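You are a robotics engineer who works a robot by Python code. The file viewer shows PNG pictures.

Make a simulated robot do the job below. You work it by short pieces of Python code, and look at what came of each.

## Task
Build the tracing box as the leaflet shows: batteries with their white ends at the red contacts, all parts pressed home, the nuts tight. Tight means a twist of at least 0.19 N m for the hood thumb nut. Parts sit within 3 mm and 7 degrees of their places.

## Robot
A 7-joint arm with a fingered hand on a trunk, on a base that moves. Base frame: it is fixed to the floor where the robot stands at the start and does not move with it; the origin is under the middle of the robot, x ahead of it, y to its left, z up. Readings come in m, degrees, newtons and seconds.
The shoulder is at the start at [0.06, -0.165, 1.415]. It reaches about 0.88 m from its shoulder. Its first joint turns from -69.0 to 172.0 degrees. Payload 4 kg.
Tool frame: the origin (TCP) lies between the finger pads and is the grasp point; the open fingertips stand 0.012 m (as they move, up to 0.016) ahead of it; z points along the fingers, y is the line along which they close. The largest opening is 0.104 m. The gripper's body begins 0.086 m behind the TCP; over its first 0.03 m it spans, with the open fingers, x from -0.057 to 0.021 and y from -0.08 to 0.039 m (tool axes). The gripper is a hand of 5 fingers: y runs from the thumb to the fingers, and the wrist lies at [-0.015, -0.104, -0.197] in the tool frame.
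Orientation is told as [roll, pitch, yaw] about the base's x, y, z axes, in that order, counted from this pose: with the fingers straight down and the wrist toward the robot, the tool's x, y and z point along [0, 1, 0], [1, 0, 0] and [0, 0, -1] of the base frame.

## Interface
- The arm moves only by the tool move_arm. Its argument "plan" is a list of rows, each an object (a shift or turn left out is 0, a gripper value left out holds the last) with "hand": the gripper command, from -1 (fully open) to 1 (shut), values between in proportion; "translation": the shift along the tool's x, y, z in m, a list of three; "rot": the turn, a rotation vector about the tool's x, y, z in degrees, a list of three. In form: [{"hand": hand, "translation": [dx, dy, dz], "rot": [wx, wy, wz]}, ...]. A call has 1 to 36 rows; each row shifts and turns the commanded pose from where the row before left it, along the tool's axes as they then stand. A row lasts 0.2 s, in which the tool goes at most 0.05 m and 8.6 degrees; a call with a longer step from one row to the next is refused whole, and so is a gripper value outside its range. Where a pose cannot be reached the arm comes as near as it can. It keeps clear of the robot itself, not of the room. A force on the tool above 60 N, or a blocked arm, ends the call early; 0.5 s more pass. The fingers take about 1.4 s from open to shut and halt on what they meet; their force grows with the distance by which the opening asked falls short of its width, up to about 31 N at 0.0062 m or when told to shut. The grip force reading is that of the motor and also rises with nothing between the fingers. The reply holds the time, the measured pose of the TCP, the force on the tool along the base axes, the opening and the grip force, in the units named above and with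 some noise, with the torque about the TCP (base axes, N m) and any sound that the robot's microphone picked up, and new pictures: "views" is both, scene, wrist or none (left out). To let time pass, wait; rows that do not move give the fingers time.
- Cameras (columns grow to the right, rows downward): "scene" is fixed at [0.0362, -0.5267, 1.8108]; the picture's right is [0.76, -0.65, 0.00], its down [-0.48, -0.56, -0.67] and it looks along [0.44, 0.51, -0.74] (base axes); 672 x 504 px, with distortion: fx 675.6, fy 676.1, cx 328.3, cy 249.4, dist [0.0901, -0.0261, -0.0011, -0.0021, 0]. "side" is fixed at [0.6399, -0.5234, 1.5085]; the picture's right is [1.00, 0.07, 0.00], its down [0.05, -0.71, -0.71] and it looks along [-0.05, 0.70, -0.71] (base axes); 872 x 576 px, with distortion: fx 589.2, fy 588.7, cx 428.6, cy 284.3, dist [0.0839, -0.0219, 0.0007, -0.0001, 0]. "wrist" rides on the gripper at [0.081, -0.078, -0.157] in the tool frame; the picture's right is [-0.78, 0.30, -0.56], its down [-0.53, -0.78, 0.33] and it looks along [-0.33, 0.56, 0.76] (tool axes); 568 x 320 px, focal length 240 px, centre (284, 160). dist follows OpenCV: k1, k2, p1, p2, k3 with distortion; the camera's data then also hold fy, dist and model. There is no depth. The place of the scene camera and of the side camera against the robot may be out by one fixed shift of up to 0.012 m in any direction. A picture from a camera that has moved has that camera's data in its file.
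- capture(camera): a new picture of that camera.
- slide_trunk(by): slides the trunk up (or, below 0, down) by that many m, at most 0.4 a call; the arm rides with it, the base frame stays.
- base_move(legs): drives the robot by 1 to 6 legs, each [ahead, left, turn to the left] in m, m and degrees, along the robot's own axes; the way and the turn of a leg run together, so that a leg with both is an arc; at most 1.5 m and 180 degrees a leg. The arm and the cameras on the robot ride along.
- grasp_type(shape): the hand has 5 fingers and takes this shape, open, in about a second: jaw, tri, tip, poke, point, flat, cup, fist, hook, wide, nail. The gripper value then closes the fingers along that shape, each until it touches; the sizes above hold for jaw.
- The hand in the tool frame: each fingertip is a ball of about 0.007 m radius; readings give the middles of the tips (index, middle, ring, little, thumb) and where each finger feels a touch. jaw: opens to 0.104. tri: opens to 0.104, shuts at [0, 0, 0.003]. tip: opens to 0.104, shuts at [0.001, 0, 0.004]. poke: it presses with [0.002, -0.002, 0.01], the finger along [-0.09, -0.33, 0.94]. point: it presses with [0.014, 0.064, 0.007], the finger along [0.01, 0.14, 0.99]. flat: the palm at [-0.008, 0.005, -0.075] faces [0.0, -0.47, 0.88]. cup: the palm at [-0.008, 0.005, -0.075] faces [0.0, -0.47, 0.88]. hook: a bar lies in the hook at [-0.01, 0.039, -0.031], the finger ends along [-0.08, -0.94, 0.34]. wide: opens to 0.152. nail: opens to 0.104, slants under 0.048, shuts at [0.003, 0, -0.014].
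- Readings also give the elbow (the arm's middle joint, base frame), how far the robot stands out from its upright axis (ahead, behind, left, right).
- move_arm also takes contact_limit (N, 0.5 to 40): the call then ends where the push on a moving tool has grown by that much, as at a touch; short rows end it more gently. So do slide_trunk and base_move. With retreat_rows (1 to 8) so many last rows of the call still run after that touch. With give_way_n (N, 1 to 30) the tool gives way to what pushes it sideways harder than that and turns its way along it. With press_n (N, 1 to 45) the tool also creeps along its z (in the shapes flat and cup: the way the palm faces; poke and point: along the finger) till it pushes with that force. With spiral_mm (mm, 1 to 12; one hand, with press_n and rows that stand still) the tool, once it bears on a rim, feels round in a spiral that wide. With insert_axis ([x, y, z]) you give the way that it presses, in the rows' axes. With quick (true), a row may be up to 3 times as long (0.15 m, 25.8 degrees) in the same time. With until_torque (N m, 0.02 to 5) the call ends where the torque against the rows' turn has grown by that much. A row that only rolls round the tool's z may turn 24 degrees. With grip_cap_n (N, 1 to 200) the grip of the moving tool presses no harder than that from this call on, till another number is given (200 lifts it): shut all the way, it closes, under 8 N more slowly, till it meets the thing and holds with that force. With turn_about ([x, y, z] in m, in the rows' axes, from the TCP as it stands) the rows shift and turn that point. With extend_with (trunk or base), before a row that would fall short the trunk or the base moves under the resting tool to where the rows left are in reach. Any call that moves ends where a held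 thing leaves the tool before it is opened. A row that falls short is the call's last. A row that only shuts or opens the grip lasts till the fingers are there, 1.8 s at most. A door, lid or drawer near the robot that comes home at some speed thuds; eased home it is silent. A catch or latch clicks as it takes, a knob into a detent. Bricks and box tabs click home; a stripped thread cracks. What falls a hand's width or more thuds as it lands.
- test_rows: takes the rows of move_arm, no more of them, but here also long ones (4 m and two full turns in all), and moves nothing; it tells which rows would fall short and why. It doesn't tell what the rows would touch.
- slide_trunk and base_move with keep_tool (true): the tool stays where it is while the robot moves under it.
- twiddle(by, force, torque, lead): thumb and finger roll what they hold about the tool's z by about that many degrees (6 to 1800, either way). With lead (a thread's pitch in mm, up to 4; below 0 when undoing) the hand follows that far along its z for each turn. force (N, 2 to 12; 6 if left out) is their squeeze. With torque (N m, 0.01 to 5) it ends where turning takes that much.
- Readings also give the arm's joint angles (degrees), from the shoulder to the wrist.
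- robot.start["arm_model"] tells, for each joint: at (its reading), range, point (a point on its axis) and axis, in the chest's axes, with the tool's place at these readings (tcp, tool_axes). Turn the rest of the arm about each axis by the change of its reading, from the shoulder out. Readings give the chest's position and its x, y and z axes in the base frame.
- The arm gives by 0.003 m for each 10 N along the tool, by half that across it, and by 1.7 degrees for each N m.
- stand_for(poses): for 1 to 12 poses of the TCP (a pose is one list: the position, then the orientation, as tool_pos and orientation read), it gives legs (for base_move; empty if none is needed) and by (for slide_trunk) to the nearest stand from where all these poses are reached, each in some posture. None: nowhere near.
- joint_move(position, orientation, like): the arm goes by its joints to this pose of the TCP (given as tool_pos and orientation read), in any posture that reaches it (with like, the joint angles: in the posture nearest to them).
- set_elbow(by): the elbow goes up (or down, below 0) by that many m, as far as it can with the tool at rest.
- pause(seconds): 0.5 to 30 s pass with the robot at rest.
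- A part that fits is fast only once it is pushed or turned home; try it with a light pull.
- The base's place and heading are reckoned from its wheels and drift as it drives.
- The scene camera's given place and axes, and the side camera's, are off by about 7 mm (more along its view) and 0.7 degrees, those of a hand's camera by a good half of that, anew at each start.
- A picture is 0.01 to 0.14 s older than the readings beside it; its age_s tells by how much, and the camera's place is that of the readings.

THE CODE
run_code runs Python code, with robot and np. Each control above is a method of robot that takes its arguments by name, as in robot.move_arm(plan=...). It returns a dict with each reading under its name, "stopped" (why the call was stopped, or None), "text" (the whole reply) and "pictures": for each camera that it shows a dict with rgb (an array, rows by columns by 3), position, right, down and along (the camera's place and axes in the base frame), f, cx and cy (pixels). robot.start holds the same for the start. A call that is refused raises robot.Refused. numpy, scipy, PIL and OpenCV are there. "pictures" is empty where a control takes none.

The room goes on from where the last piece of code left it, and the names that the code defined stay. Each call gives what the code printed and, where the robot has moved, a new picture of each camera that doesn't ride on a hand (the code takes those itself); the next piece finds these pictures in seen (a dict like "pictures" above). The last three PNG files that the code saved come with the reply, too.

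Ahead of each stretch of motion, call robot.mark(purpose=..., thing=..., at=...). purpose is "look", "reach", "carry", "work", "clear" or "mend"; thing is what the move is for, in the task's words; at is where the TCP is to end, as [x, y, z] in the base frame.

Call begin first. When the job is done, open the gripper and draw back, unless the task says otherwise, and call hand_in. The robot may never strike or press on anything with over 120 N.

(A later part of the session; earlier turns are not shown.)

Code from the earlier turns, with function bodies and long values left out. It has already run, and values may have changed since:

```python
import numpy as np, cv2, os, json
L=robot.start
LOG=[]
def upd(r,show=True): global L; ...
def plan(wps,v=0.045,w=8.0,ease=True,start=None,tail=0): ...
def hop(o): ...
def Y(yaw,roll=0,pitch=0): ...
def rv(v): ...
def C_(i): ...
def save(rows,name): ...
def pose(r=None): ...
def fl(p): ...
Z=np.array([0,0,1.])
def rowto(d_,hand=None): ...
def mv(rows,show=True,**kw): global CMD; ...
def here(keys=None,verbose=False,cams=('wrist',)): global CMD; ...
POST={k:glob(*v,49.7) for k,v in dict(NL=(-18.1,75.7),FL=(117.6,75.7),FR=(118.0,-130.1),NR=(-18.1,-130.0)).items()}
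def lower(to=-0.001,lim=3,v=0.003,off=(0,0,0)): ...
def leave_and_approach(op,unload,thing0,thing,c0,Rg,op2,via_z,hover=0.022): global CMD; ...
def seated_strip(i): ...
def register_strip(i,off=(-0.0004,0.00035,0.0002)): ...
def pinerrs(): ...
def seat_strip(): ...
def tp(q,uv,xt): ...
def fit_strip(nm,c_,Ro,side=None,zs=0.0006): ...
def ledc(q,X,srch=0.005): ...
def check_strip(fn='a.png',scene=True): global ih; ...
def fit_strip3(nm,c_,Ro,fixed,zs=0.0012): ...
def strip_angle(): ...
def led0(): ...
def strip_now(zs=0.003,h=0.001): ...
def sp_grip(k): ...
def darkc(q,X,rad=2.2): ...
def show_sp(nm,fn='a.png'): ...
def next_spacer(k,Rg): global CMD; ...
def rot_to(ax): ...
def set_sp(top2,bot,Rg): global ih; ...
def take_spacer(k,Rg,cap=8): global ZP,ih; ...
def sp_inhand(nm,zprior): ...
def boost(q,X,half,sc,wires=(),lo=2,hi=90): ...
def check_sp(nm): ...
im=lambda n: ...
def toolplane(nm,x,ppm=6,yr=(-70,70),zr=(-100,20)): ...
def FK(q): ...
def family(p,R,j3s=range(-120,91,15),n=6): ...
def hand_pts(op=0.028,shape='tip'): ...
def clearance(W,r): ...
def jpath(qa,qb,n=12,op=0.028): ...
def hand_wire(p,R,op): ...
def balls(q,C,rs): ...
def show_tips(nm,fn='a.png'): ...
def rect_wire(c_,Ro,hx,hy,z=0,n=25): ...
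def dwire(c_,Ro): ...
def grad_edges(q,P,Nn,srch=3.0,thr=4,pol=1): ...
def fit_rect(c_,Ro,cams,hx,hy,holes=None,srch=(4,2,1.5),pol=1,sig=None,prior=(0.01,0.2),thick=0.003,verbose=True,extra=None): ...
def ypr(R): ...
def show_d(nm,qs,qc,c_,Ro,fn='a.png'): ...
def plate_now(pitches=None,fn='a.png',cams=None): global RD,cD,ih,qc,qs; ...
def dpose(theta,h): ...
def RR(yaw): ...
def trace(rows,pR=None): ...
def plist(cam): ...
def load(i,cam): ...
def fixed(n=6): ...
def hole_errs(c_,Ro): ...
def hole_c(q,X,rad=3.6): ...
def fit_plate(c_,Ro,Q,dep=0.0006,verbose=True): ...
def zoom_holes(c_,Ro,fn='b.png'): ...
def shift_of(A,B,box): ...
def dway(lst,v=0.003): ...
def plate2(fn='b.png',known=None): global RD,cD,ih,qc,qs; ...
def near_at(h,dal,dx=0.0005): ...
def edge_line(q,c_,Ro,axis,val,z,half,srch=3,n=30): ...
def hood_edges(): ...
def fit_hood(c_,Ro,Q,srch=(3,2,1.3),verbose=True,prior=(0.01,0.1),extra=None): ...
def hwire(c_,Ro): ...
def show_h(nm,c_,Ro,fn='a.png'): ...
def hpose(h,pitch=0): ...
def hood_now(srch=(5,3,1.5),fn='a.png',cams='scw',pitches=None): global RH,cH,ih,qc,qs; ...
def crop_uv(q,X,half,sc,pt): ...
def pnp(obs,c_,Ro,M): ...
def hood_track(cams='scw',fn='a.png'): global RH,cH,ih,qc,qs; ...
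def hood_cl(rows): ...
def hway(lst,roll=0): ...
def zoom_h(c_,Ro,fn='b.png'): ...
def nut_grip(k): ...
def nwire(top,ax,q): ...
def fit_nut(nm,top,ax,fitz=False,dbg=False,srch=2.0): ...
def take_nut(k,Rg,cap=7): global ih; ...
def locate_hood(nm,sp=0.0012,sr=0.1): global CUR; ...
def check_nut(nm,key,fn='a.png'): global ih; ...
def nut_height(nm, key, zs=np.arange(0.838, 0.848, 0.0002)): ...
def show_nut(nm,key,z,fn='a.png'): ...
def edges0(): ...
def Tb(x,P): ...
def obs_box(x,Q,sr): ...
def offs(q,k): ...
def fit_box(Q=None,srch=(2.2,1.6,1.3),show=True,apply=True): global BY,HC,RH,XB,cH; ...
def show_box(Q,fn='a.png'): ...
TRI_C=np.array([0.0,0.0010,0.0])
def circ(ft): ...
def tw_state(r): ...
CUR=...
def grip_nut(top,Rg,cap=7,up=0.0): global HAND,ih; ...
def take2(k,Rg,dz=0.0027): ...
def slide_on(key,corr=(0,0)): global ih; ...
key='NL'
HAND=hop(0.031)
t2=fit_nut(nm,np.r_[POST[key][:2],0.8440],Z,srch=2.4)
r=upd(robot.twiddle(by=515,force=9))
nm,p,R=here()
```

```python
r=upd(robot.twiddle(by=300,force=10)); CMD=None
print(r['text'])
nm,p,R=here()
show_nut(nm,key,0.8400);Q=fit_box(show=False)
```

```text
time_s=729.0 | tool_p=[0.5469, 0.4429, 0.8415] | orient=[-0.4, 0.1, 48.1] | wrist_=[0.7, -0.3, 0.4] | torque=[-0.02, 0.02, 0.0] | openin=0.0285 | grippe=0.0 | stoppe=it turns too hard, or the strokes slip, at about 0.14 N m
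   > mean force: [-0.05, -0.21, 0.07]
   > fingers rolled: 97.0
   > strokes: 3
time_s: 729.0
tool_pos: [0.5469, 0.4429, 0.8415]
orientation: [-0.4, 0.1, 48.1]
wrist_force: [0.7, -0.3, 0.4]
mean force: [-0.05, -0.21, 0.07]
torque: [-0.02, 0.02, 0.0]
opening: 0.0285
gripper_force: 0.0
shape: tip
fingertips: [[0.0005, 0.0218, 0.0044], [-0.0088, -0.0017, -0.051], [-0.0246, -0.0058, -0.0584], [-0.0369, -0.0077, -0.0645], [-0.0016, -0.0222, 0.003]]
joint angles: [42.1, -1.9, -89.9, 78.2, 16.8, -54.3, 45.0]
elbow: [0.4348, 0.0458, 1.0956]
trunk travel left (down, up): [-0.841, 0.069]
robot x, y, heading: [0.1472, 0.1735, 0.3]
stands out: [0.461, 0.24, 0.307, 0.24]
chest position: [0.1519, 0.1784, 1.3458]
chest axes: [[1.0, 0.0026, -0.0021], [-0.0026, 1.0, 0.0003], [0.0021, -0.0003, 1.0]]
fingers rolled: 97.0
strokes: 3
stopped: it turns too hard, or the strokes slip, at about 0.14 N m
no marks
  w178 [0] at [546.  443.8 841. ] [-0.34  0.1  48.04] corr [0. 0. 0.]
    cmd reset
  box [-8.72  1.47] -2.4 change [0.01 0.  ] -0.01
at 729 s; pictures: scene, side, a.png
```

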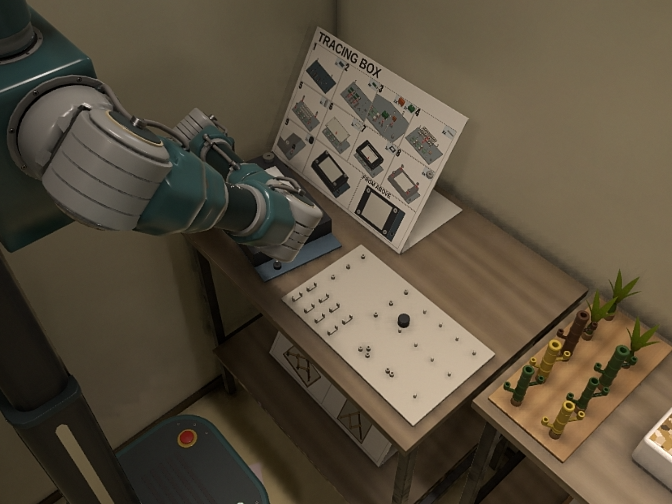

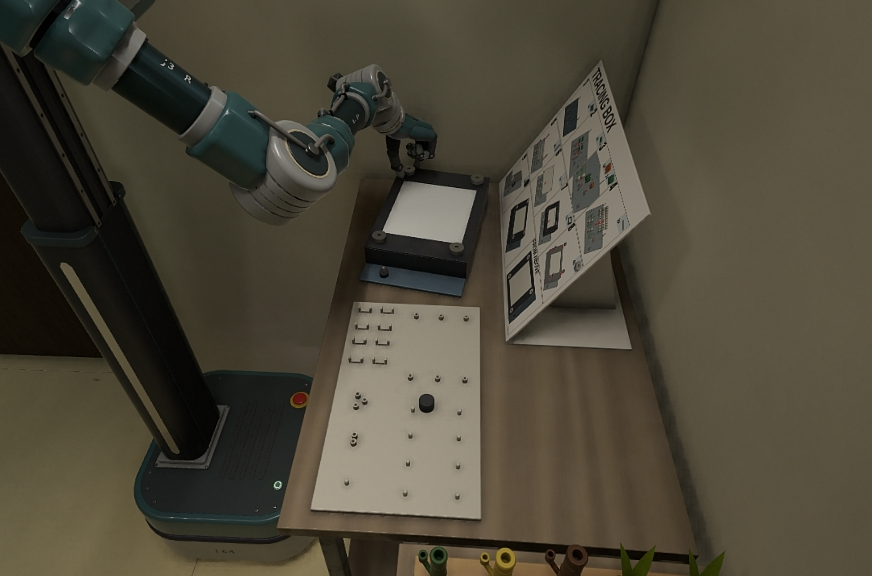

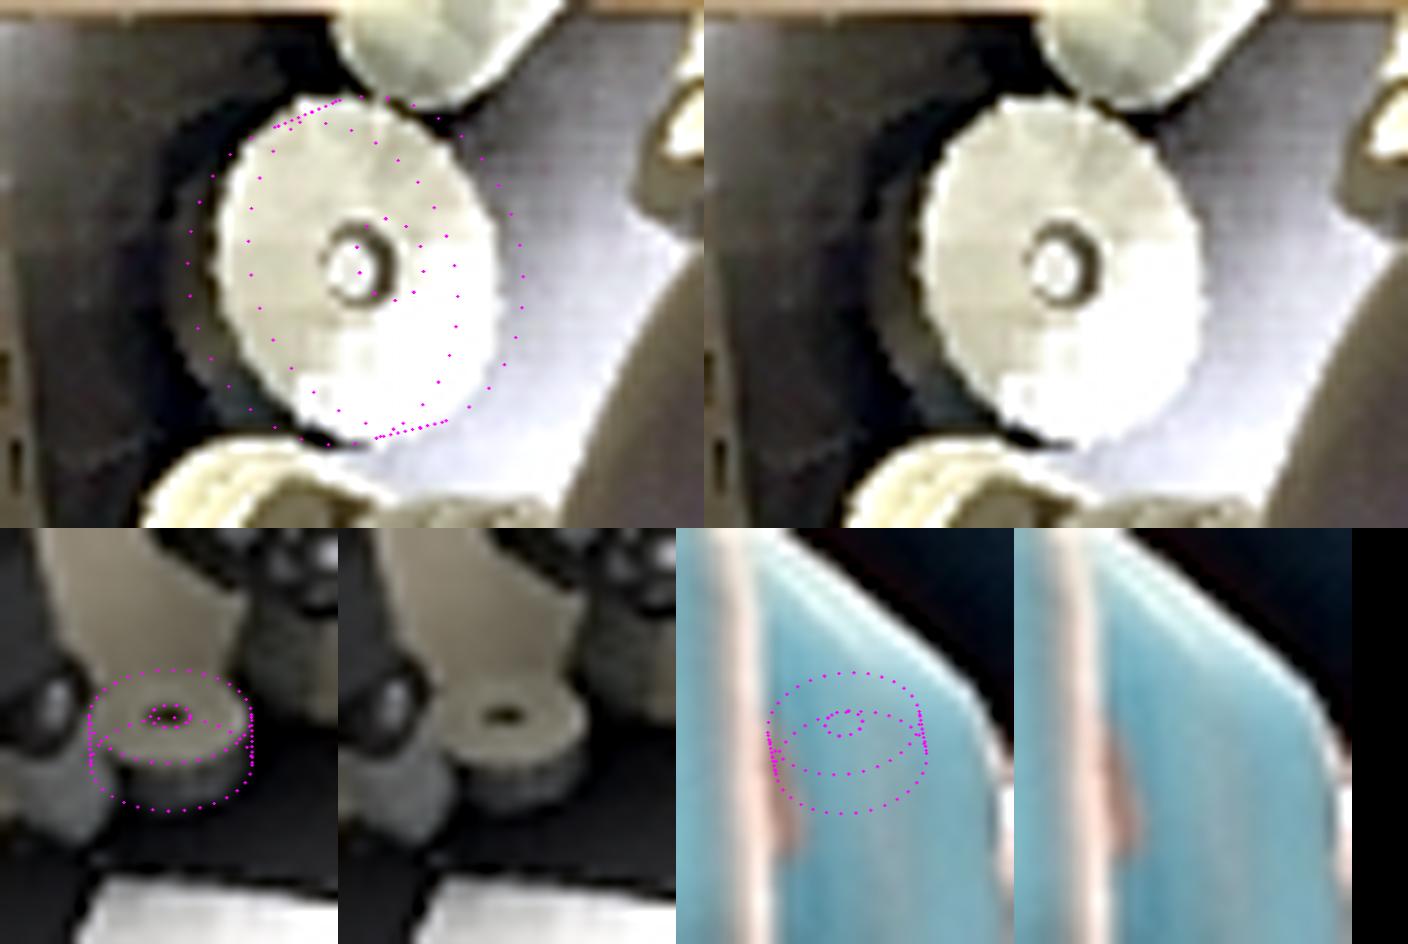

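```python
NT=0.8397
def nut_in_tool(nm,key,srch=3.2):
    t=fit_nut(nm,np.r_[POST[key][:2],NT],Z,srch=srch);p,R=CUR;d=R.T@(t-p);print('  nut in tool',np.round(d*1000,2),'vs map',np.round((t-POST[key])[:2]*1000,1));return t,d
HAND=hop(0.0285);key='FL';Rg=Y(54);p,R=CUR
pg=np.r_[(POST[key]-Rg@TRI_C)[:2],0.8402]
rows=plan([(p+Z*0.018,R,hop(0.036),0.01),(p+[0.02,-0.008,0.026],R,hop(0.05),0.025),(pg+[-0.010,-0.010,0.022],Rg,hop(0.085),0.04)],start=CUR)
t_=robot.test_rows(plan=rows)['text'];print(len(rows),t_)
if t_.startswith('every row'):
    robot.mark(purpose='reach',thing='hood thumb nut',at=fl(pg))
    mv(rows);upd(robot.grasp_type(shape='tri'));HAND=-1.0
    nm,p,R=here();t2,d=nut_in_tool(nm,key);show_nut(nm,key,NT);print(L['joint angles'])
```

```text
7 every row is in reach
fingertips at the last pose, as now bent (base frame): [[0.685, 0.427, 0.859], [0.677, 0.403, 0.914], [0.689, 0.39, 0.921], [0.698, 0.382, 0.927], [0.659, 0.39, 0.86]]
time_s=731.0 | tool_p=[0.6722, 0.4077, 0.862] | orient=[-0.2, 0.0, 53.8] | wrist_=[-0.2, 0.7, -0.1] | torque=[-0.04, 0.01, 0.03] | openin=0.0857 | grippe=0.1 | stoppe=None
   > joints allow a turn about the tool's z of: [70.0, -50.0]
time_s=731.9 | tool_p=[0.6719, 0.4075, 0.8617] | orient=[-0.3, 0.0, 53.8] | wrist_=[0.2, -0.1, 1.2] | torque=[-0.02, 0.02, 0.01] | openin=0.0942 | grippe=0.0 | stoppe=None
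no marks
  w179 [0] at [671.5 407.8 862.6] [-0.24 -0.02 53.77] corr [0. 0. 0.]
    act-cmd [ 0.2 -1.9  0.4] [-0.13 -0.21 -0.23]
  nut in tool [ 0.57 14.77 22.91] vs map [-2.1 -0.5]
[53.4, -0.7, -86.8, 63.1, 42.9, -41.5, 19.7]
at 736 s; pictures: scene, side, a.png
```

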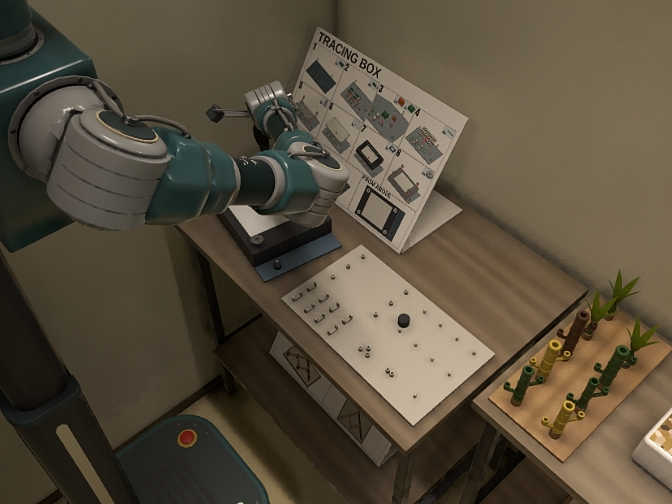

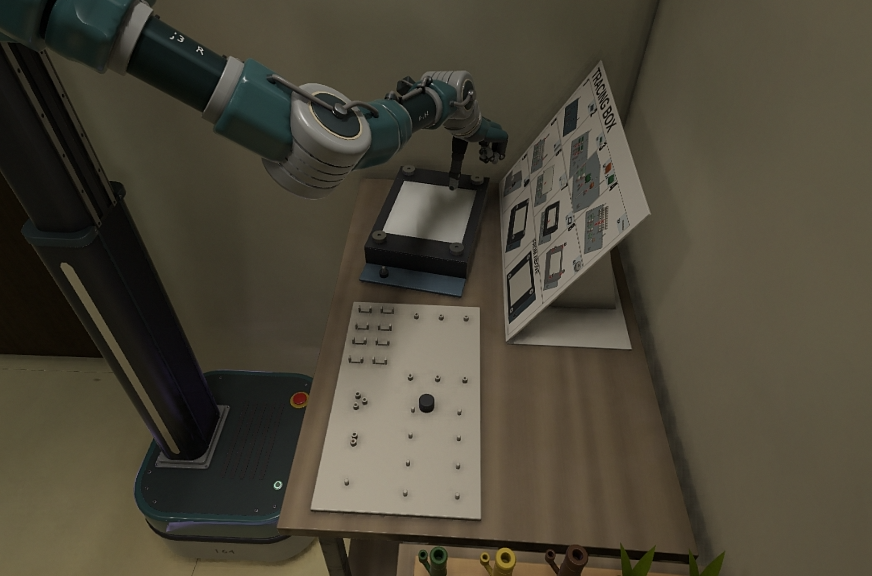

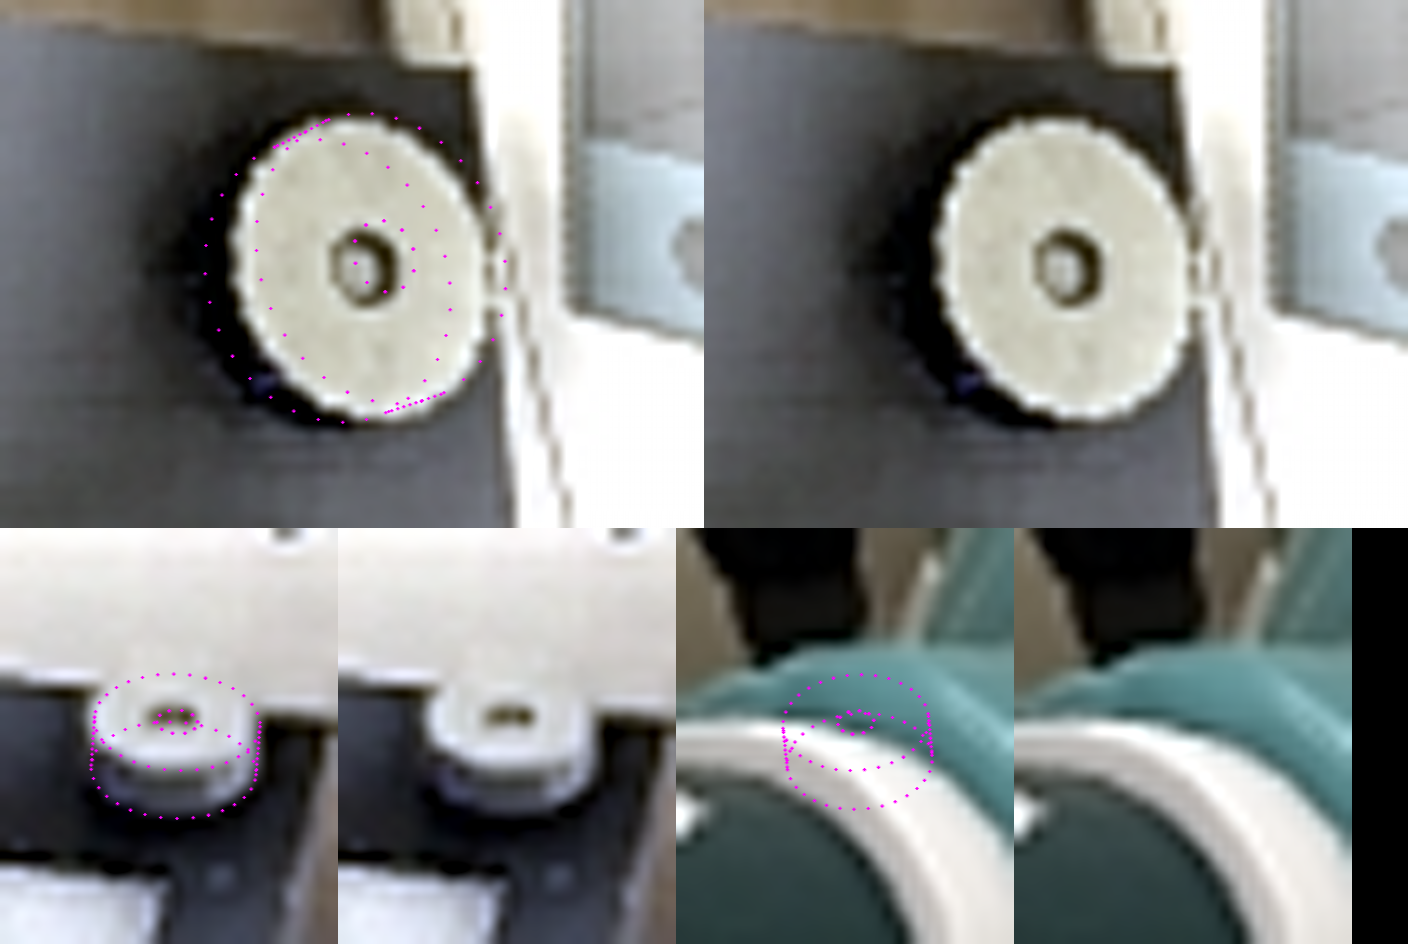

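```python
def come_down(key,t2,Rg,z=0.8398):
    global HAND
    pg=np.r_[(t2-Rg@TRI_C)[:2],z]
    w_=[(pg+Z*0.012,Rg,hop(0.056) if HAND<hop(0.05) else None,0.005),(pg+Z*0.003,Rg,hop(0.038),0.004),(pg,Rg,None,0.002)]
    r=mv(plan(w_,start=CUR,ease=False),contact_limit=2.5)
    nm,p,R=here();t,d=nut_in_tool(nm,key);print('  ',L['fingertips'][0],L['fingertips'][1],L['fingertips'][4],L.get('touch'));show_nut(nm,key,NT);return t,d
t2,d=come_down(key,t2+[0.0005,0,0],Rg)
```

```text
time_s=740.2 | tool_p=[0.6805, 0.4206, 0.8408] | orient=[0.1, 0.0, 54.0] | wrist_=[0.1, -0.1, -0.6] | torque=[0.02, -0.04, 0.0] | openin=0.0378 | grippe=0.1 | stoppe=None
   > joints allow a turn about the tool's z of: [60.0, -10.0]
no marks
  w180 [0] at [681.  420.2 840.5] [ 0.14  0.04 54.02] corr [0. 0. 0.]
    act-cmd [ 1.5 -1.   1.1] [-0.08 -0.06 -0.21]
  nut in tool [0.46 0.99 0.76] vs map [-0.7  0.8]
   [0.0085, 0.026, 0.004] [-0.0094, 0.026, 0.0041] [-0.0001, -0.026, 0.0026] None
at 740 s; pictures: scene, side, a.png
```

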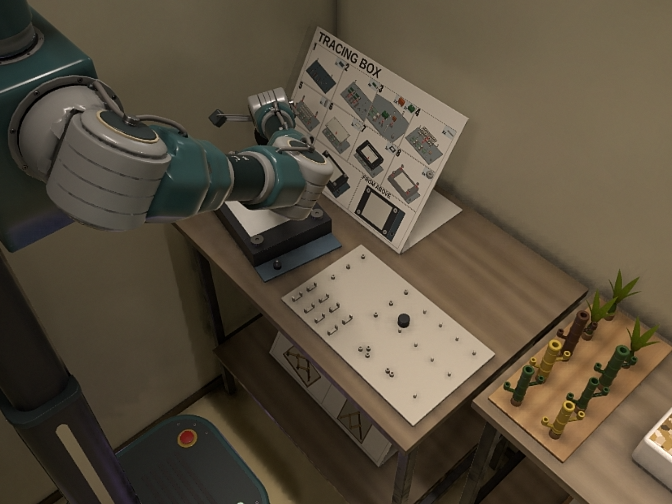

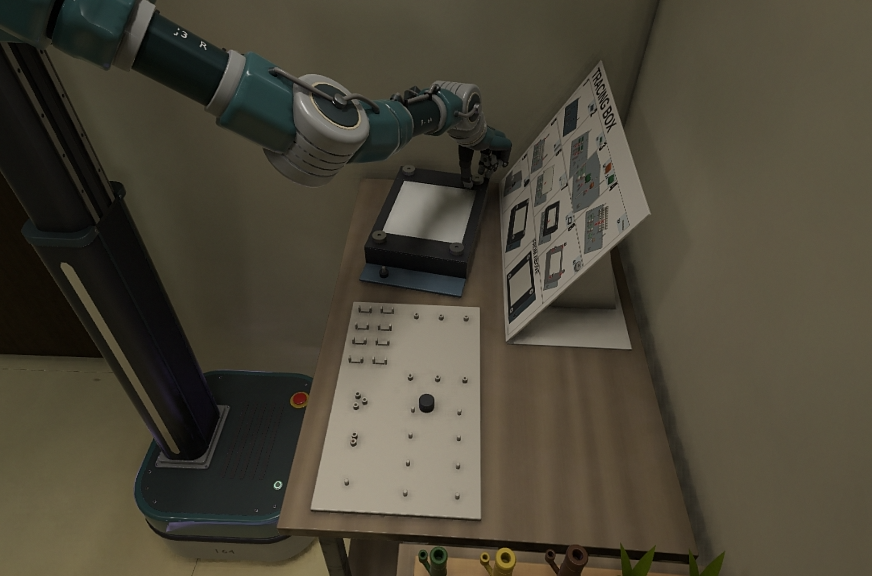

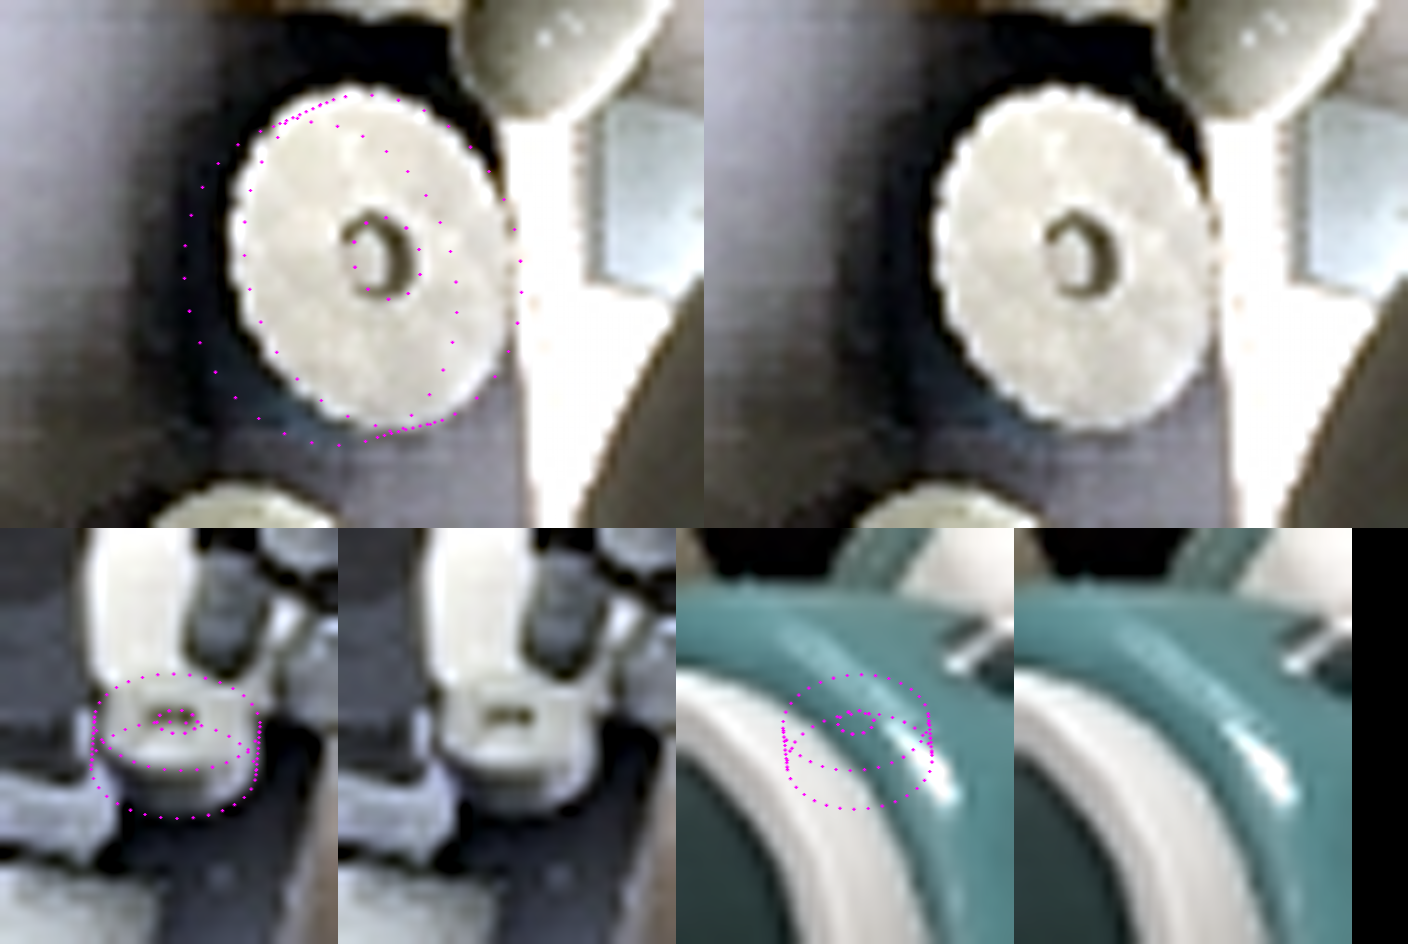

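```python
def tighten(key,F=20,maxturn=36,dz=0.0,first=20,goal=0.235):
    global HAND,CMD
    robot.mark(purpose='work',thing='hood thumb nut',at=fl(CUR[0]))
    out=[];n0=len(LOG)
    r=mv(([rowto(-Z*dz)] if dz else [])+[{'hand':1.0}]*3,show=False,grip_cap_n=F);HAND=1.0;out.append(r)
    def st(r):
        p,R=pose(r);Ft=R.T@np.array(r['wrist_force']);T=R.T@np.array(r['torque']);ft=np.array(r['fingertips'])
        cx=(ft[0,0]+ft[1,0])/2-(ft[1,1]-ft[0,1])*0.8
        return -(T[2]-(cx*Ft[1]-0.0015*Ft[0])),Ft,ft[4,0]-cx,all((r.get('touch') or [None]*5)[i] for i in (0,1,4))
    T,Ft,lead,ok=st(r);done=0;T0=0
    while ok and not r['stopped'] and done<maxturn-1 and np.linalg.norm(Ft[:2])<6.5 and lead<0.0075 and (done==0 or T<goal):
        a=first if done==0 else min(5,maxturn-done);n=int(round(a/2.5))
        r=mv([{'hand':1.0,'rot':[0,0,a/n]} for i in range(n)],show=False,until_torque=float(max(goal+0.015-(T if done else 0),0.07)),turn_about=[0.0003,0.001,0.0]);out.append(r)
        done+=a;T,Ft,lead,ok=st(r)
    HAND=hop(0.038);r2=mv([{'hand':HAND}],show=False);CMD=None
    for r in out: print(r['time_s'],end='');tw_state(r)
    print(r2['time_s'],r2['stopped'],r2['opening'],r2['wrist_force'],r2['tool_pos'],[l.get('heard') for l in LOG[n0:] if 'heard' in l])
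    nm,p,R=here();t,d=nut_in_tool(nm,key);show_nut(nm,key,NT);fit_box(show=False);return out
out=tighten(key,F=20,maxturn=35,dz=0.0008)
```

```text
741.7   yaw 54.0 T 0.002 F [ 1.4 -0.9 -1.5] grip 20.2 c [-1.9 -0.4 15.1] idx [ 8.8 10.3  4.5] mid [-9.5 12.7  3.6] th [  1.  -15.6   2.5] touch [0, 1, 4]  
743.9   yaw 34.4 T 0.034 F [6.7 7.6 1.1] grip 19.9 c [-0.5  6.3  8.3] idx [7.7 7.4 3.2] mid [-7.1 11.2  4.9] th [ 7.4  2.7 -2. ] touch [1]  
745.6 None 0.0397 [-1.6, -0.1, 0.6] [0.6794, 0.4239, 0.8421] []
no marks
  w181 [0] at [679.3 424.4 842. ] [ 0.28  0.02 34.36] corr [0. 0. 0.]
    cmd reset
  nut in tool [-8.32 -0.28  2.23] vs map [ 1.9 -3.1]
  box [-8.11 -0.74] -3.18 change [ 0.61 -2.21] -0.78
at 746 s; pictures: scene, side, a.png
```

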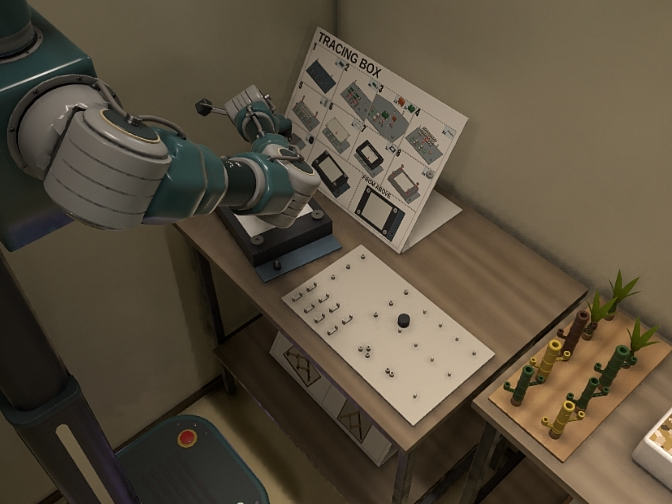

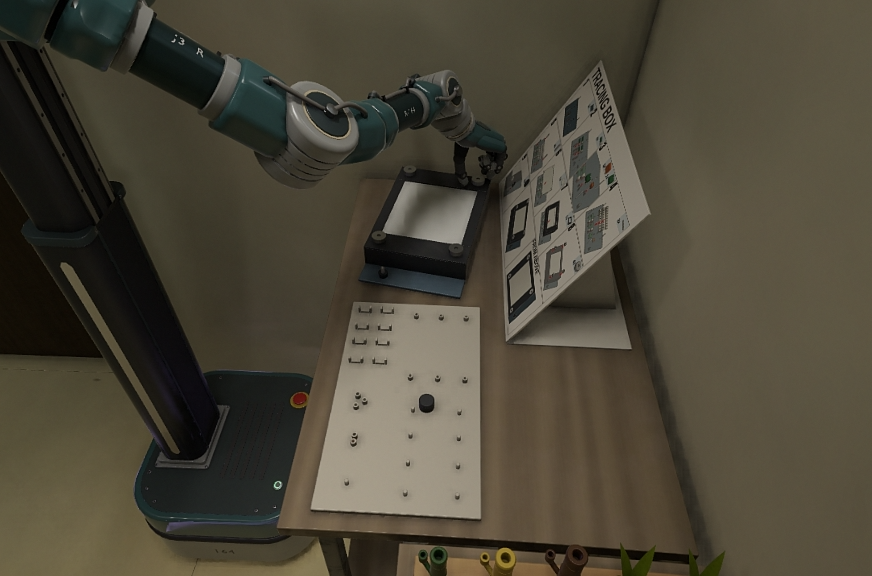

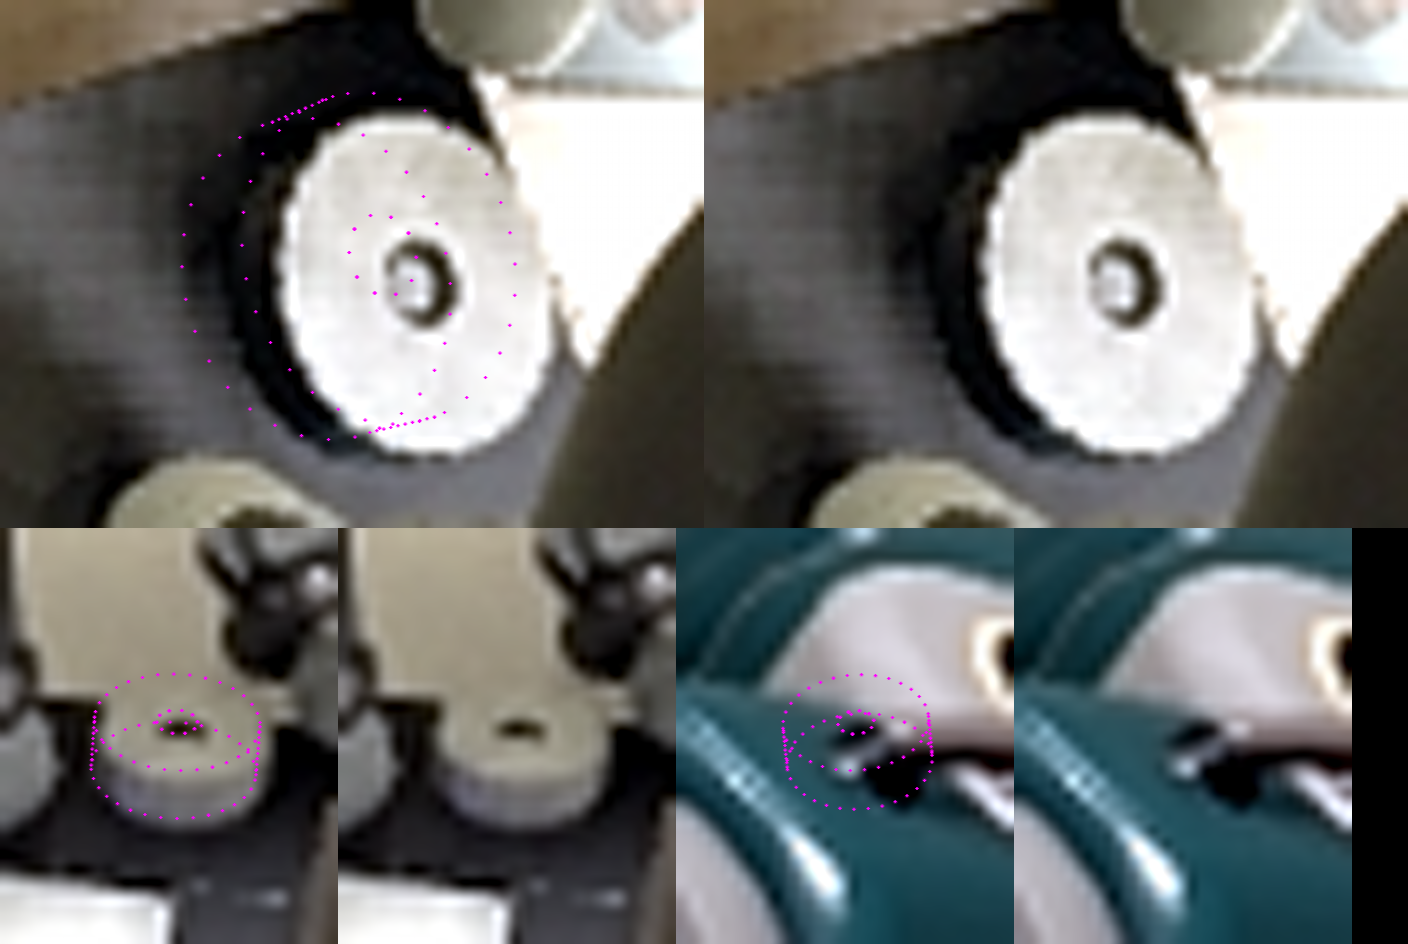

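```python
for l in LOG:
    if l['time_s']>410 and l.get('gripper_force',0)>10 and l.get('touch'):
        ft=np.array(l['fingertips'])*1000;s=''
        for i in (0,1,4):
            t=l['touch'][i]
            if t: d=np.array(t)*1000-ft[i];s+=f" | {i}: c{np.round(ft[i],1).tolist()} d{np.round(d,1).tolist()} {np.linalg.norm(d):.1f}"
        print(l['time_s'],l['shape'],np.round(np.array(l['tool_pos'])*1000,1).tolist(),l['gripper_force'],l['opening'],s)
print([ (l['time_s'],l['tool_pos'],l['orientation']) for l in LOG[-4:]])
```

```text
415.7 tip [662.9, 218.5, 841.7] 28.4 0.016  | 0: c[0.7, 15.4, 3.6] d[-0.4, -4.6, 0.1] 4.6 | 4: c[0.4, -16.6, 2.7] d[-0.8, 3.7, 0.3] 3.8
416.2 tip [662.6, 218.7, 841.7] 28.5 0.0152  | 0: c[0.7, 15.4, 3.6] d[-0.1, -3.9, 0.8] 4.0 | 4: c[0.4, -16.6, 2.7] d[0.1, 4.1, -0.2] 4.1
430.5 tri [652.2, 219.5, 841.3] 16.3 0.0185  | 0: c[9.2, 16.0, 3.4] d[-2.8, -4.5, 0.6] 5.3 | 1: c[-8.6, 16.3, 3.4] d[2.4, -3.6, 1.1] 4.5 | 4: c[1.2, -15.9, 3.7] d[-1.3, 4.8, -1.5] 5.2
432.2 tri [651.7, 221.7, 841.5] 21.8 0.0173  | 0: c[9.4, 14.2, 3.4] d[-2.1, -3.5, -0.7] 4.1 | 1: c[-8.2, 17.6, 2.8] d[2.0, -3.7, 1.6] 4.5 | 4: c[-3.0, -15.0, 2.7] d[-0.1, 4.4, -1.1] 4.5
433.1 tri [654.3, 221.9, 841.5] 14.5 0.0177  | 0: c[9.4, 14.2, 3.4] d[-3.8, -3.6, -0.5] 5.3 | 1: c[-9.5, 17.0, 3.9] d[1.7, -3.7, 0.2] 4.1 | 4: c[-1.9, -15.3, 2.1] d[-0.2, 5.6, 0.0] 5.6
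433.8 tri [655.3, 222.4, 839.0] 14.2 0.0179  | 0: c[8.8, 13.3, 3.2] d[-5.1, -3.1, -0.4] 6.0 | 1: c[-9.3, 17.9, 3.5] d[1.3, -4.3, -0.1] 4.5 | 4: c[2.4, -14.9, 2.4] d[-2.3, 4.2, -0.5] 4.8
434.3 tri [655.3, 222.4, 839.1] 14.1 0.0177  | 0: c[8.8, 13.3, 3.2] d[-3.7, -3.5, -0.4] 5.1 | 1: c[-9.3, 17.9, 3.5] d[1.2, -3.7, -0.3] 3.9 | 4: c[2.4, -14.9, 2.4] d[-1.9, 4.9, -0.7] 5.3
434.9 tri [655.3, 222.6, 839.1] 13.9 0.0178  | 0: c[9.5, 13.0, 2.9] d[-4.1, -3.1, 0.4] 5.2 | 1: c[-9.3, 17.9, 3.5] d[1.8, -3.7, 0.4] 4.1 | 4: c[2.4, -14.9, 2.4] d[-3.2, 5.1, -0.5] 6.0
440.5 tri [650.8, 219.9, 839.7] 30.2 0.0148  | 0: c[9.1, 14.7, 4.7] d[-4.0, -2.7, -0.5] 4.9 | 1: c[-8.9, 17.2, 4.2] d[1.0, -4.4, 0.1] 4.5 | 4: c[0.5, -15.6, 3.2] d[-0.5, 5.8, 0.1] 5.8
442.6 tri [653.3, 223.5, 839.7] 30.9 0.0124  | 0: c[10.1, 12.4, 3.1] d[-3.6, -3.2, 0.0] 4.8 | 1: c[-10.4, 17.8, 4.3] d[2.1, -5.4, 1.0] 5.9 | 4: c[-6.8, -13.8, 1.7] d[1.6, 3.3, 1.0] 3.8
443.3 tri [651.1, 218.7, 839.5] 31.0 0.0111  | 0: c[13.6, 13.3, 3.9] d[-2.6, -2.4, 1.0] 3.7 | 1: c[-4.7, 17.6, 3.9] d[0.6, -5.1, -0.1] 5.1 | 4: c[0.6, -14.8, 3.7] d[-0.4, 4.3, -1.4] 4.5
443.8 tri [650.8, 218.8, 839.4] 31.6 0.011  | 0: c[15.6, 10.3, 3.5] d[-3.4, -1.5, -0.4] 3.7 | 1: c[-6.6, 16.1, 3.7] d[0.4, -3.5, 1.4] 3.8 | 4: c[0.6, -14.0, 3.4] d[0.4, 2.5, -0.1] 2.5
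444.3 tri [652.2, 219.4, 840.4] 31.1 0.0128  | 0: c[7.9, 14.6, 4.1] d[-1.0, -2.2, 1.5] 2.8 | 1: c[-6.6, 16.1, 3.7] d[2.0, -2.5, 0.5] 3.2 | 4: c[0.6, -15.0, 3.2] d[0.7, 3.7, -0.2] 3.8
444.8 tri [655.6, 213.8, 834.3] 30.7 0.0112  | 0: c[4.0, 4.6, -0.5] d[1.2, 3.6, -3.0] 4.8 | 1: c[-9.8, 1.4, -2.1] d[2.5, -0.5, 1.8] 3.1
445.8 tri [655.3, 211.4, 837.6] 19.1 0.0023  | 1: c[-9.3, -1.2, 0.2] d[2.7, -0.1, 2.2] 3.5
741.7 tri [680.5, 420.4, 840.2] 20.2 0.0103  | 0: c[8.8, 10.3, 4.5] d[-2.0, -1.5, -0.6] 2.6 | 1: c[-9.5, 12.7, 3.6] d[2.8, -3.4, 0.5] 4.4 | 4: c[1.0, -15.6, 2.5] d[0.0, 3.9, 0.2] 3.9
743.9 tri [679.7, 425.9, 841.0] 19.9 0.0032  | 1: c[-7.1, 11.2, 4.9] d[-0.2, -1.4, 0.1] 1.4
[(740.2, [0.6805, 0.4206, 0.8408], [0.1, 0.0, 54.0]), (741.7, [0.6805, 0.4204, 0.8402], [0.2, 0.0, 54.0]), (743.9, [0.6797, 0.4259, 0.841], [0.2, -0.1, 34.4]), (745.6, [0.6794, 0.4239, 0.8421], [0.2, 0.0, 34.4])]
at 746 s; pictures: none, as the robot has not moved
```

```python
nm,p,R=here();t2,d=nut_in_tool(nm,key)
BIASX=np.array([0.002,0.001,0]);Rg=Y(54)
pg=np.r_[(t2-Rg@BIASX)[:2],0.8398]
robot.mark(purpose='mend',thing='hood thumb nut',at=fl(pg))
r=mv(plan([(np.r_[(t2-R@TRI_C)[:2],0.8415],R@rv([0,0,-0.06]),None,0.006),(pg+Z*0.001,Rg,hop(0.033),0.005),(pg,Rg,None,0.002)],start=CUR,ease=False),contact_limit=3)
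nm,p,R=here();t2,d=nut_in_tool(nm,key);print(L['fingertips'],L.get('touch'));show_nut(nm,key,NT)
```

```text
no marks
  w182 [0] at [679.3 424.4 842. ] [ 0.28  0.02 34.36] corr [0. 0. 0.]
    act-cmd [0. 0. 0.] [0. 0. 0.]
  nut in tool [-8.34 -0.31  2.23] vs map [0.  0.2]
time_s=746.9 | tool_p=[0.6852, 0.4096, 0.8381] | orient=[0.1, -0.2, 53.8] | wrist_=[-0.9, 0.0, 0.4] | torque=[0.01, -0.02, 0.0] | openin=0.0269 | grippe=2.2 | stoppe=None
   > touch: [[0.0073, 0.016, 0.0034], -, -, -, [0.0007, -0.0077, -0.0014]]
   > joints allow a turn about the tool's z of: [60.0, -10.0]
no marks
  w183 [0] at [685.  410.2 838.5] [ 0.11 -0.19 53.79] corr [0. 0. 0.]
    act-cmd [ 0.2 -5.2 -1.3] [ 0.22 -0.02 -0.21]
  nut in tool [ 5.7   3.94 -1.14] vs map [-1.  -0.5]
[[0.0092, 0.0178, 0.002], [-0.0085, 0.0147, 0.0011], [-0.0246, -0.0074, -0.0576], [-0.0361, -0.0081, -0.0653], [-0.0001, -0.0102, -0.0003]] [[0.0073, 0.016, 0.0034], None, None, None, [0.0007, -0.0077, -0.0014]]
at 747 s; pictures: scene, side, a.png
```

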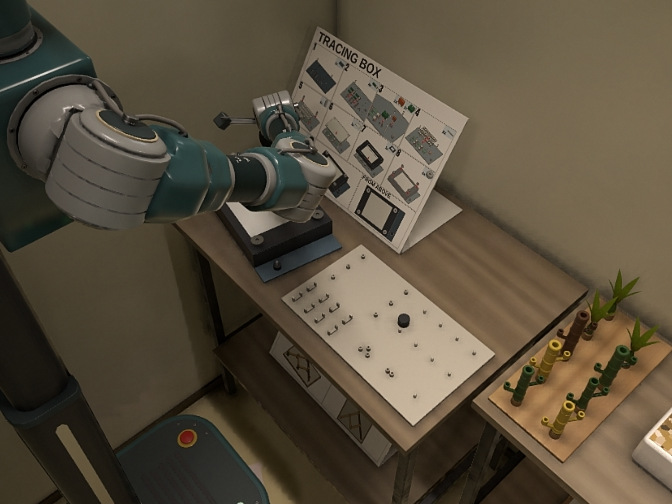

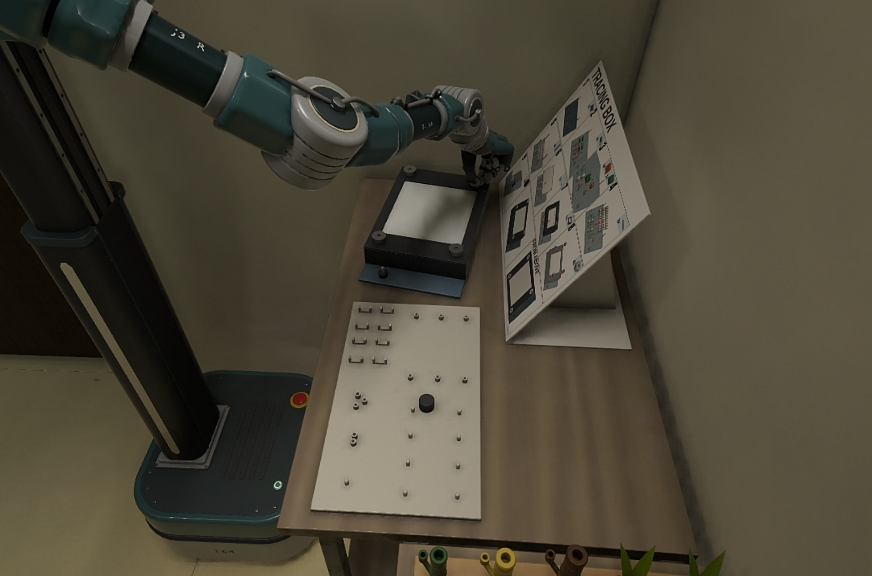

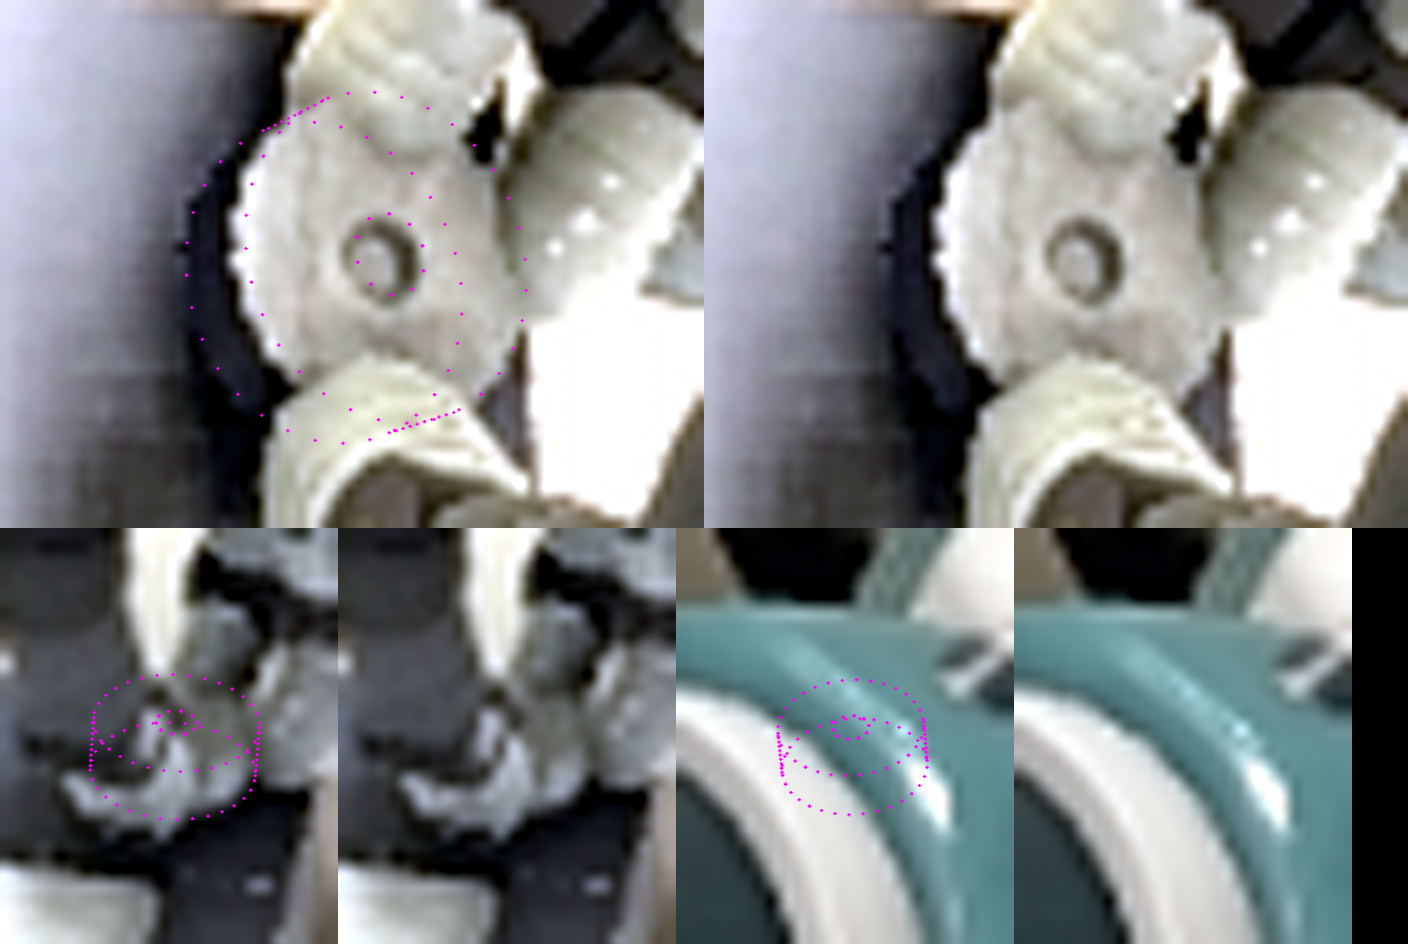

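```python
L0=L;CUR0=CUR;nm0=nm
r=upd(robot.pause(seconds=0.5));print(r['text'])
nm,p,R=here();t2,d=nut_in_tool(nm,key)
def balls(l,pR,q):
    p,R=pR;W=[]
    for i,r_ in ((0,0.007),(1,0.007),(4,0.008)):
        c_=p+R@np.array(l['fingertips'][i]);v=c_-q['position'];v/=np.linalg.norm(v);a=np.cross(v,Z);a/=np.linalg.norm(a);b=np.cross(v,a)
        th=np.linspace(0,2*np.pi,30);W.append(c_+r_*(np.outer(np.cos(th),a)+np.outer(np.sin(th),b)))
    return np.vstack(W)
save([[boost(C_(nm0),t2,(32,28),11,[nwire(t2,Z,C_(nm0)),balls(L0,CUR0,C_(nm0))]),boost(C_(nm),t2,(32,28),11,[nwire(t2,Z,C_(nm)),balls(L,CUR,C_(nm))])]],'a.png')
```

```text
time_s=747.4 | tool_p=[0.6863, 0.4114, 0.8399] | orient=[0.1, -0.2, 53.8] | wrist_=[0.6, 1.1, 3.9] | torque=[0.02, -0.02, 0.0] | openin=0.03 | grippe=0.0 | stoppe=None
   > mean force: [-0.32, -0.49, 5.08]
   > touch: [[0.0093, 0.023, 0.0108], [-0.0084, 0.0185, 0.0109], -, -, -]
time_s: 747.4
tool_pos: [0.6863, 0.4114, 0.8399]
orientation: [0.1, -0.2, 53.8]
wrist_force: [0.6, 1.1, 3.9]
mean force: [-0.32, -0.49, 5.08]
torque: [0.02, -0.02, 0.0]
opening: 0.03
gripper_force: 0.0
shape: tri
fingertips: [[0.0094, 0.0218, 0.0027], [-0.0089, 0.0213, 0.0028], [-0.0249, -0.0063, -0.0598], [-0.0374, -0.0077, -0.066], [-0.0007, -0.022, 0.0036]]
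touch: [[0.0093, 0.023, 0.0108], [-0.0084, 0.0185, 0.0109], -, -, -]
joint angles: [52.3, -4.4, -86.8, 52.9, 47.4, -36.1, 12.9]
elbow: [0.4749, 0.0596, 1.1414]
trunk travel left (down, up): [-0.842, 0.068]
robot x, y, heading: [0.1472, 0.1735, 0.4]
stands out: [0.603, 0.24, 0.283, 0.24]
chest position: [0.1507, 0.1781, 1.3477]
chest axes: [[1.0, 0.0028, -0.0024], [-0.0028, 1.0, 0.0004], [0.0024, -0.0004, 1.0]]
no marks
  w184 [0] at [686.1 412.1 839.1] [ 0.16 -0.27 53.77] corr [0. 0. 0.]
    act-cmd [ 1.4 -3.3 -0.7] [ 0.32 -0.03 -0.23]
  nut in tool [ 5.58  1.81 -0.59] vs map [-1.  -0.3]
at 747 s; pictures: scene, side, a.png
```

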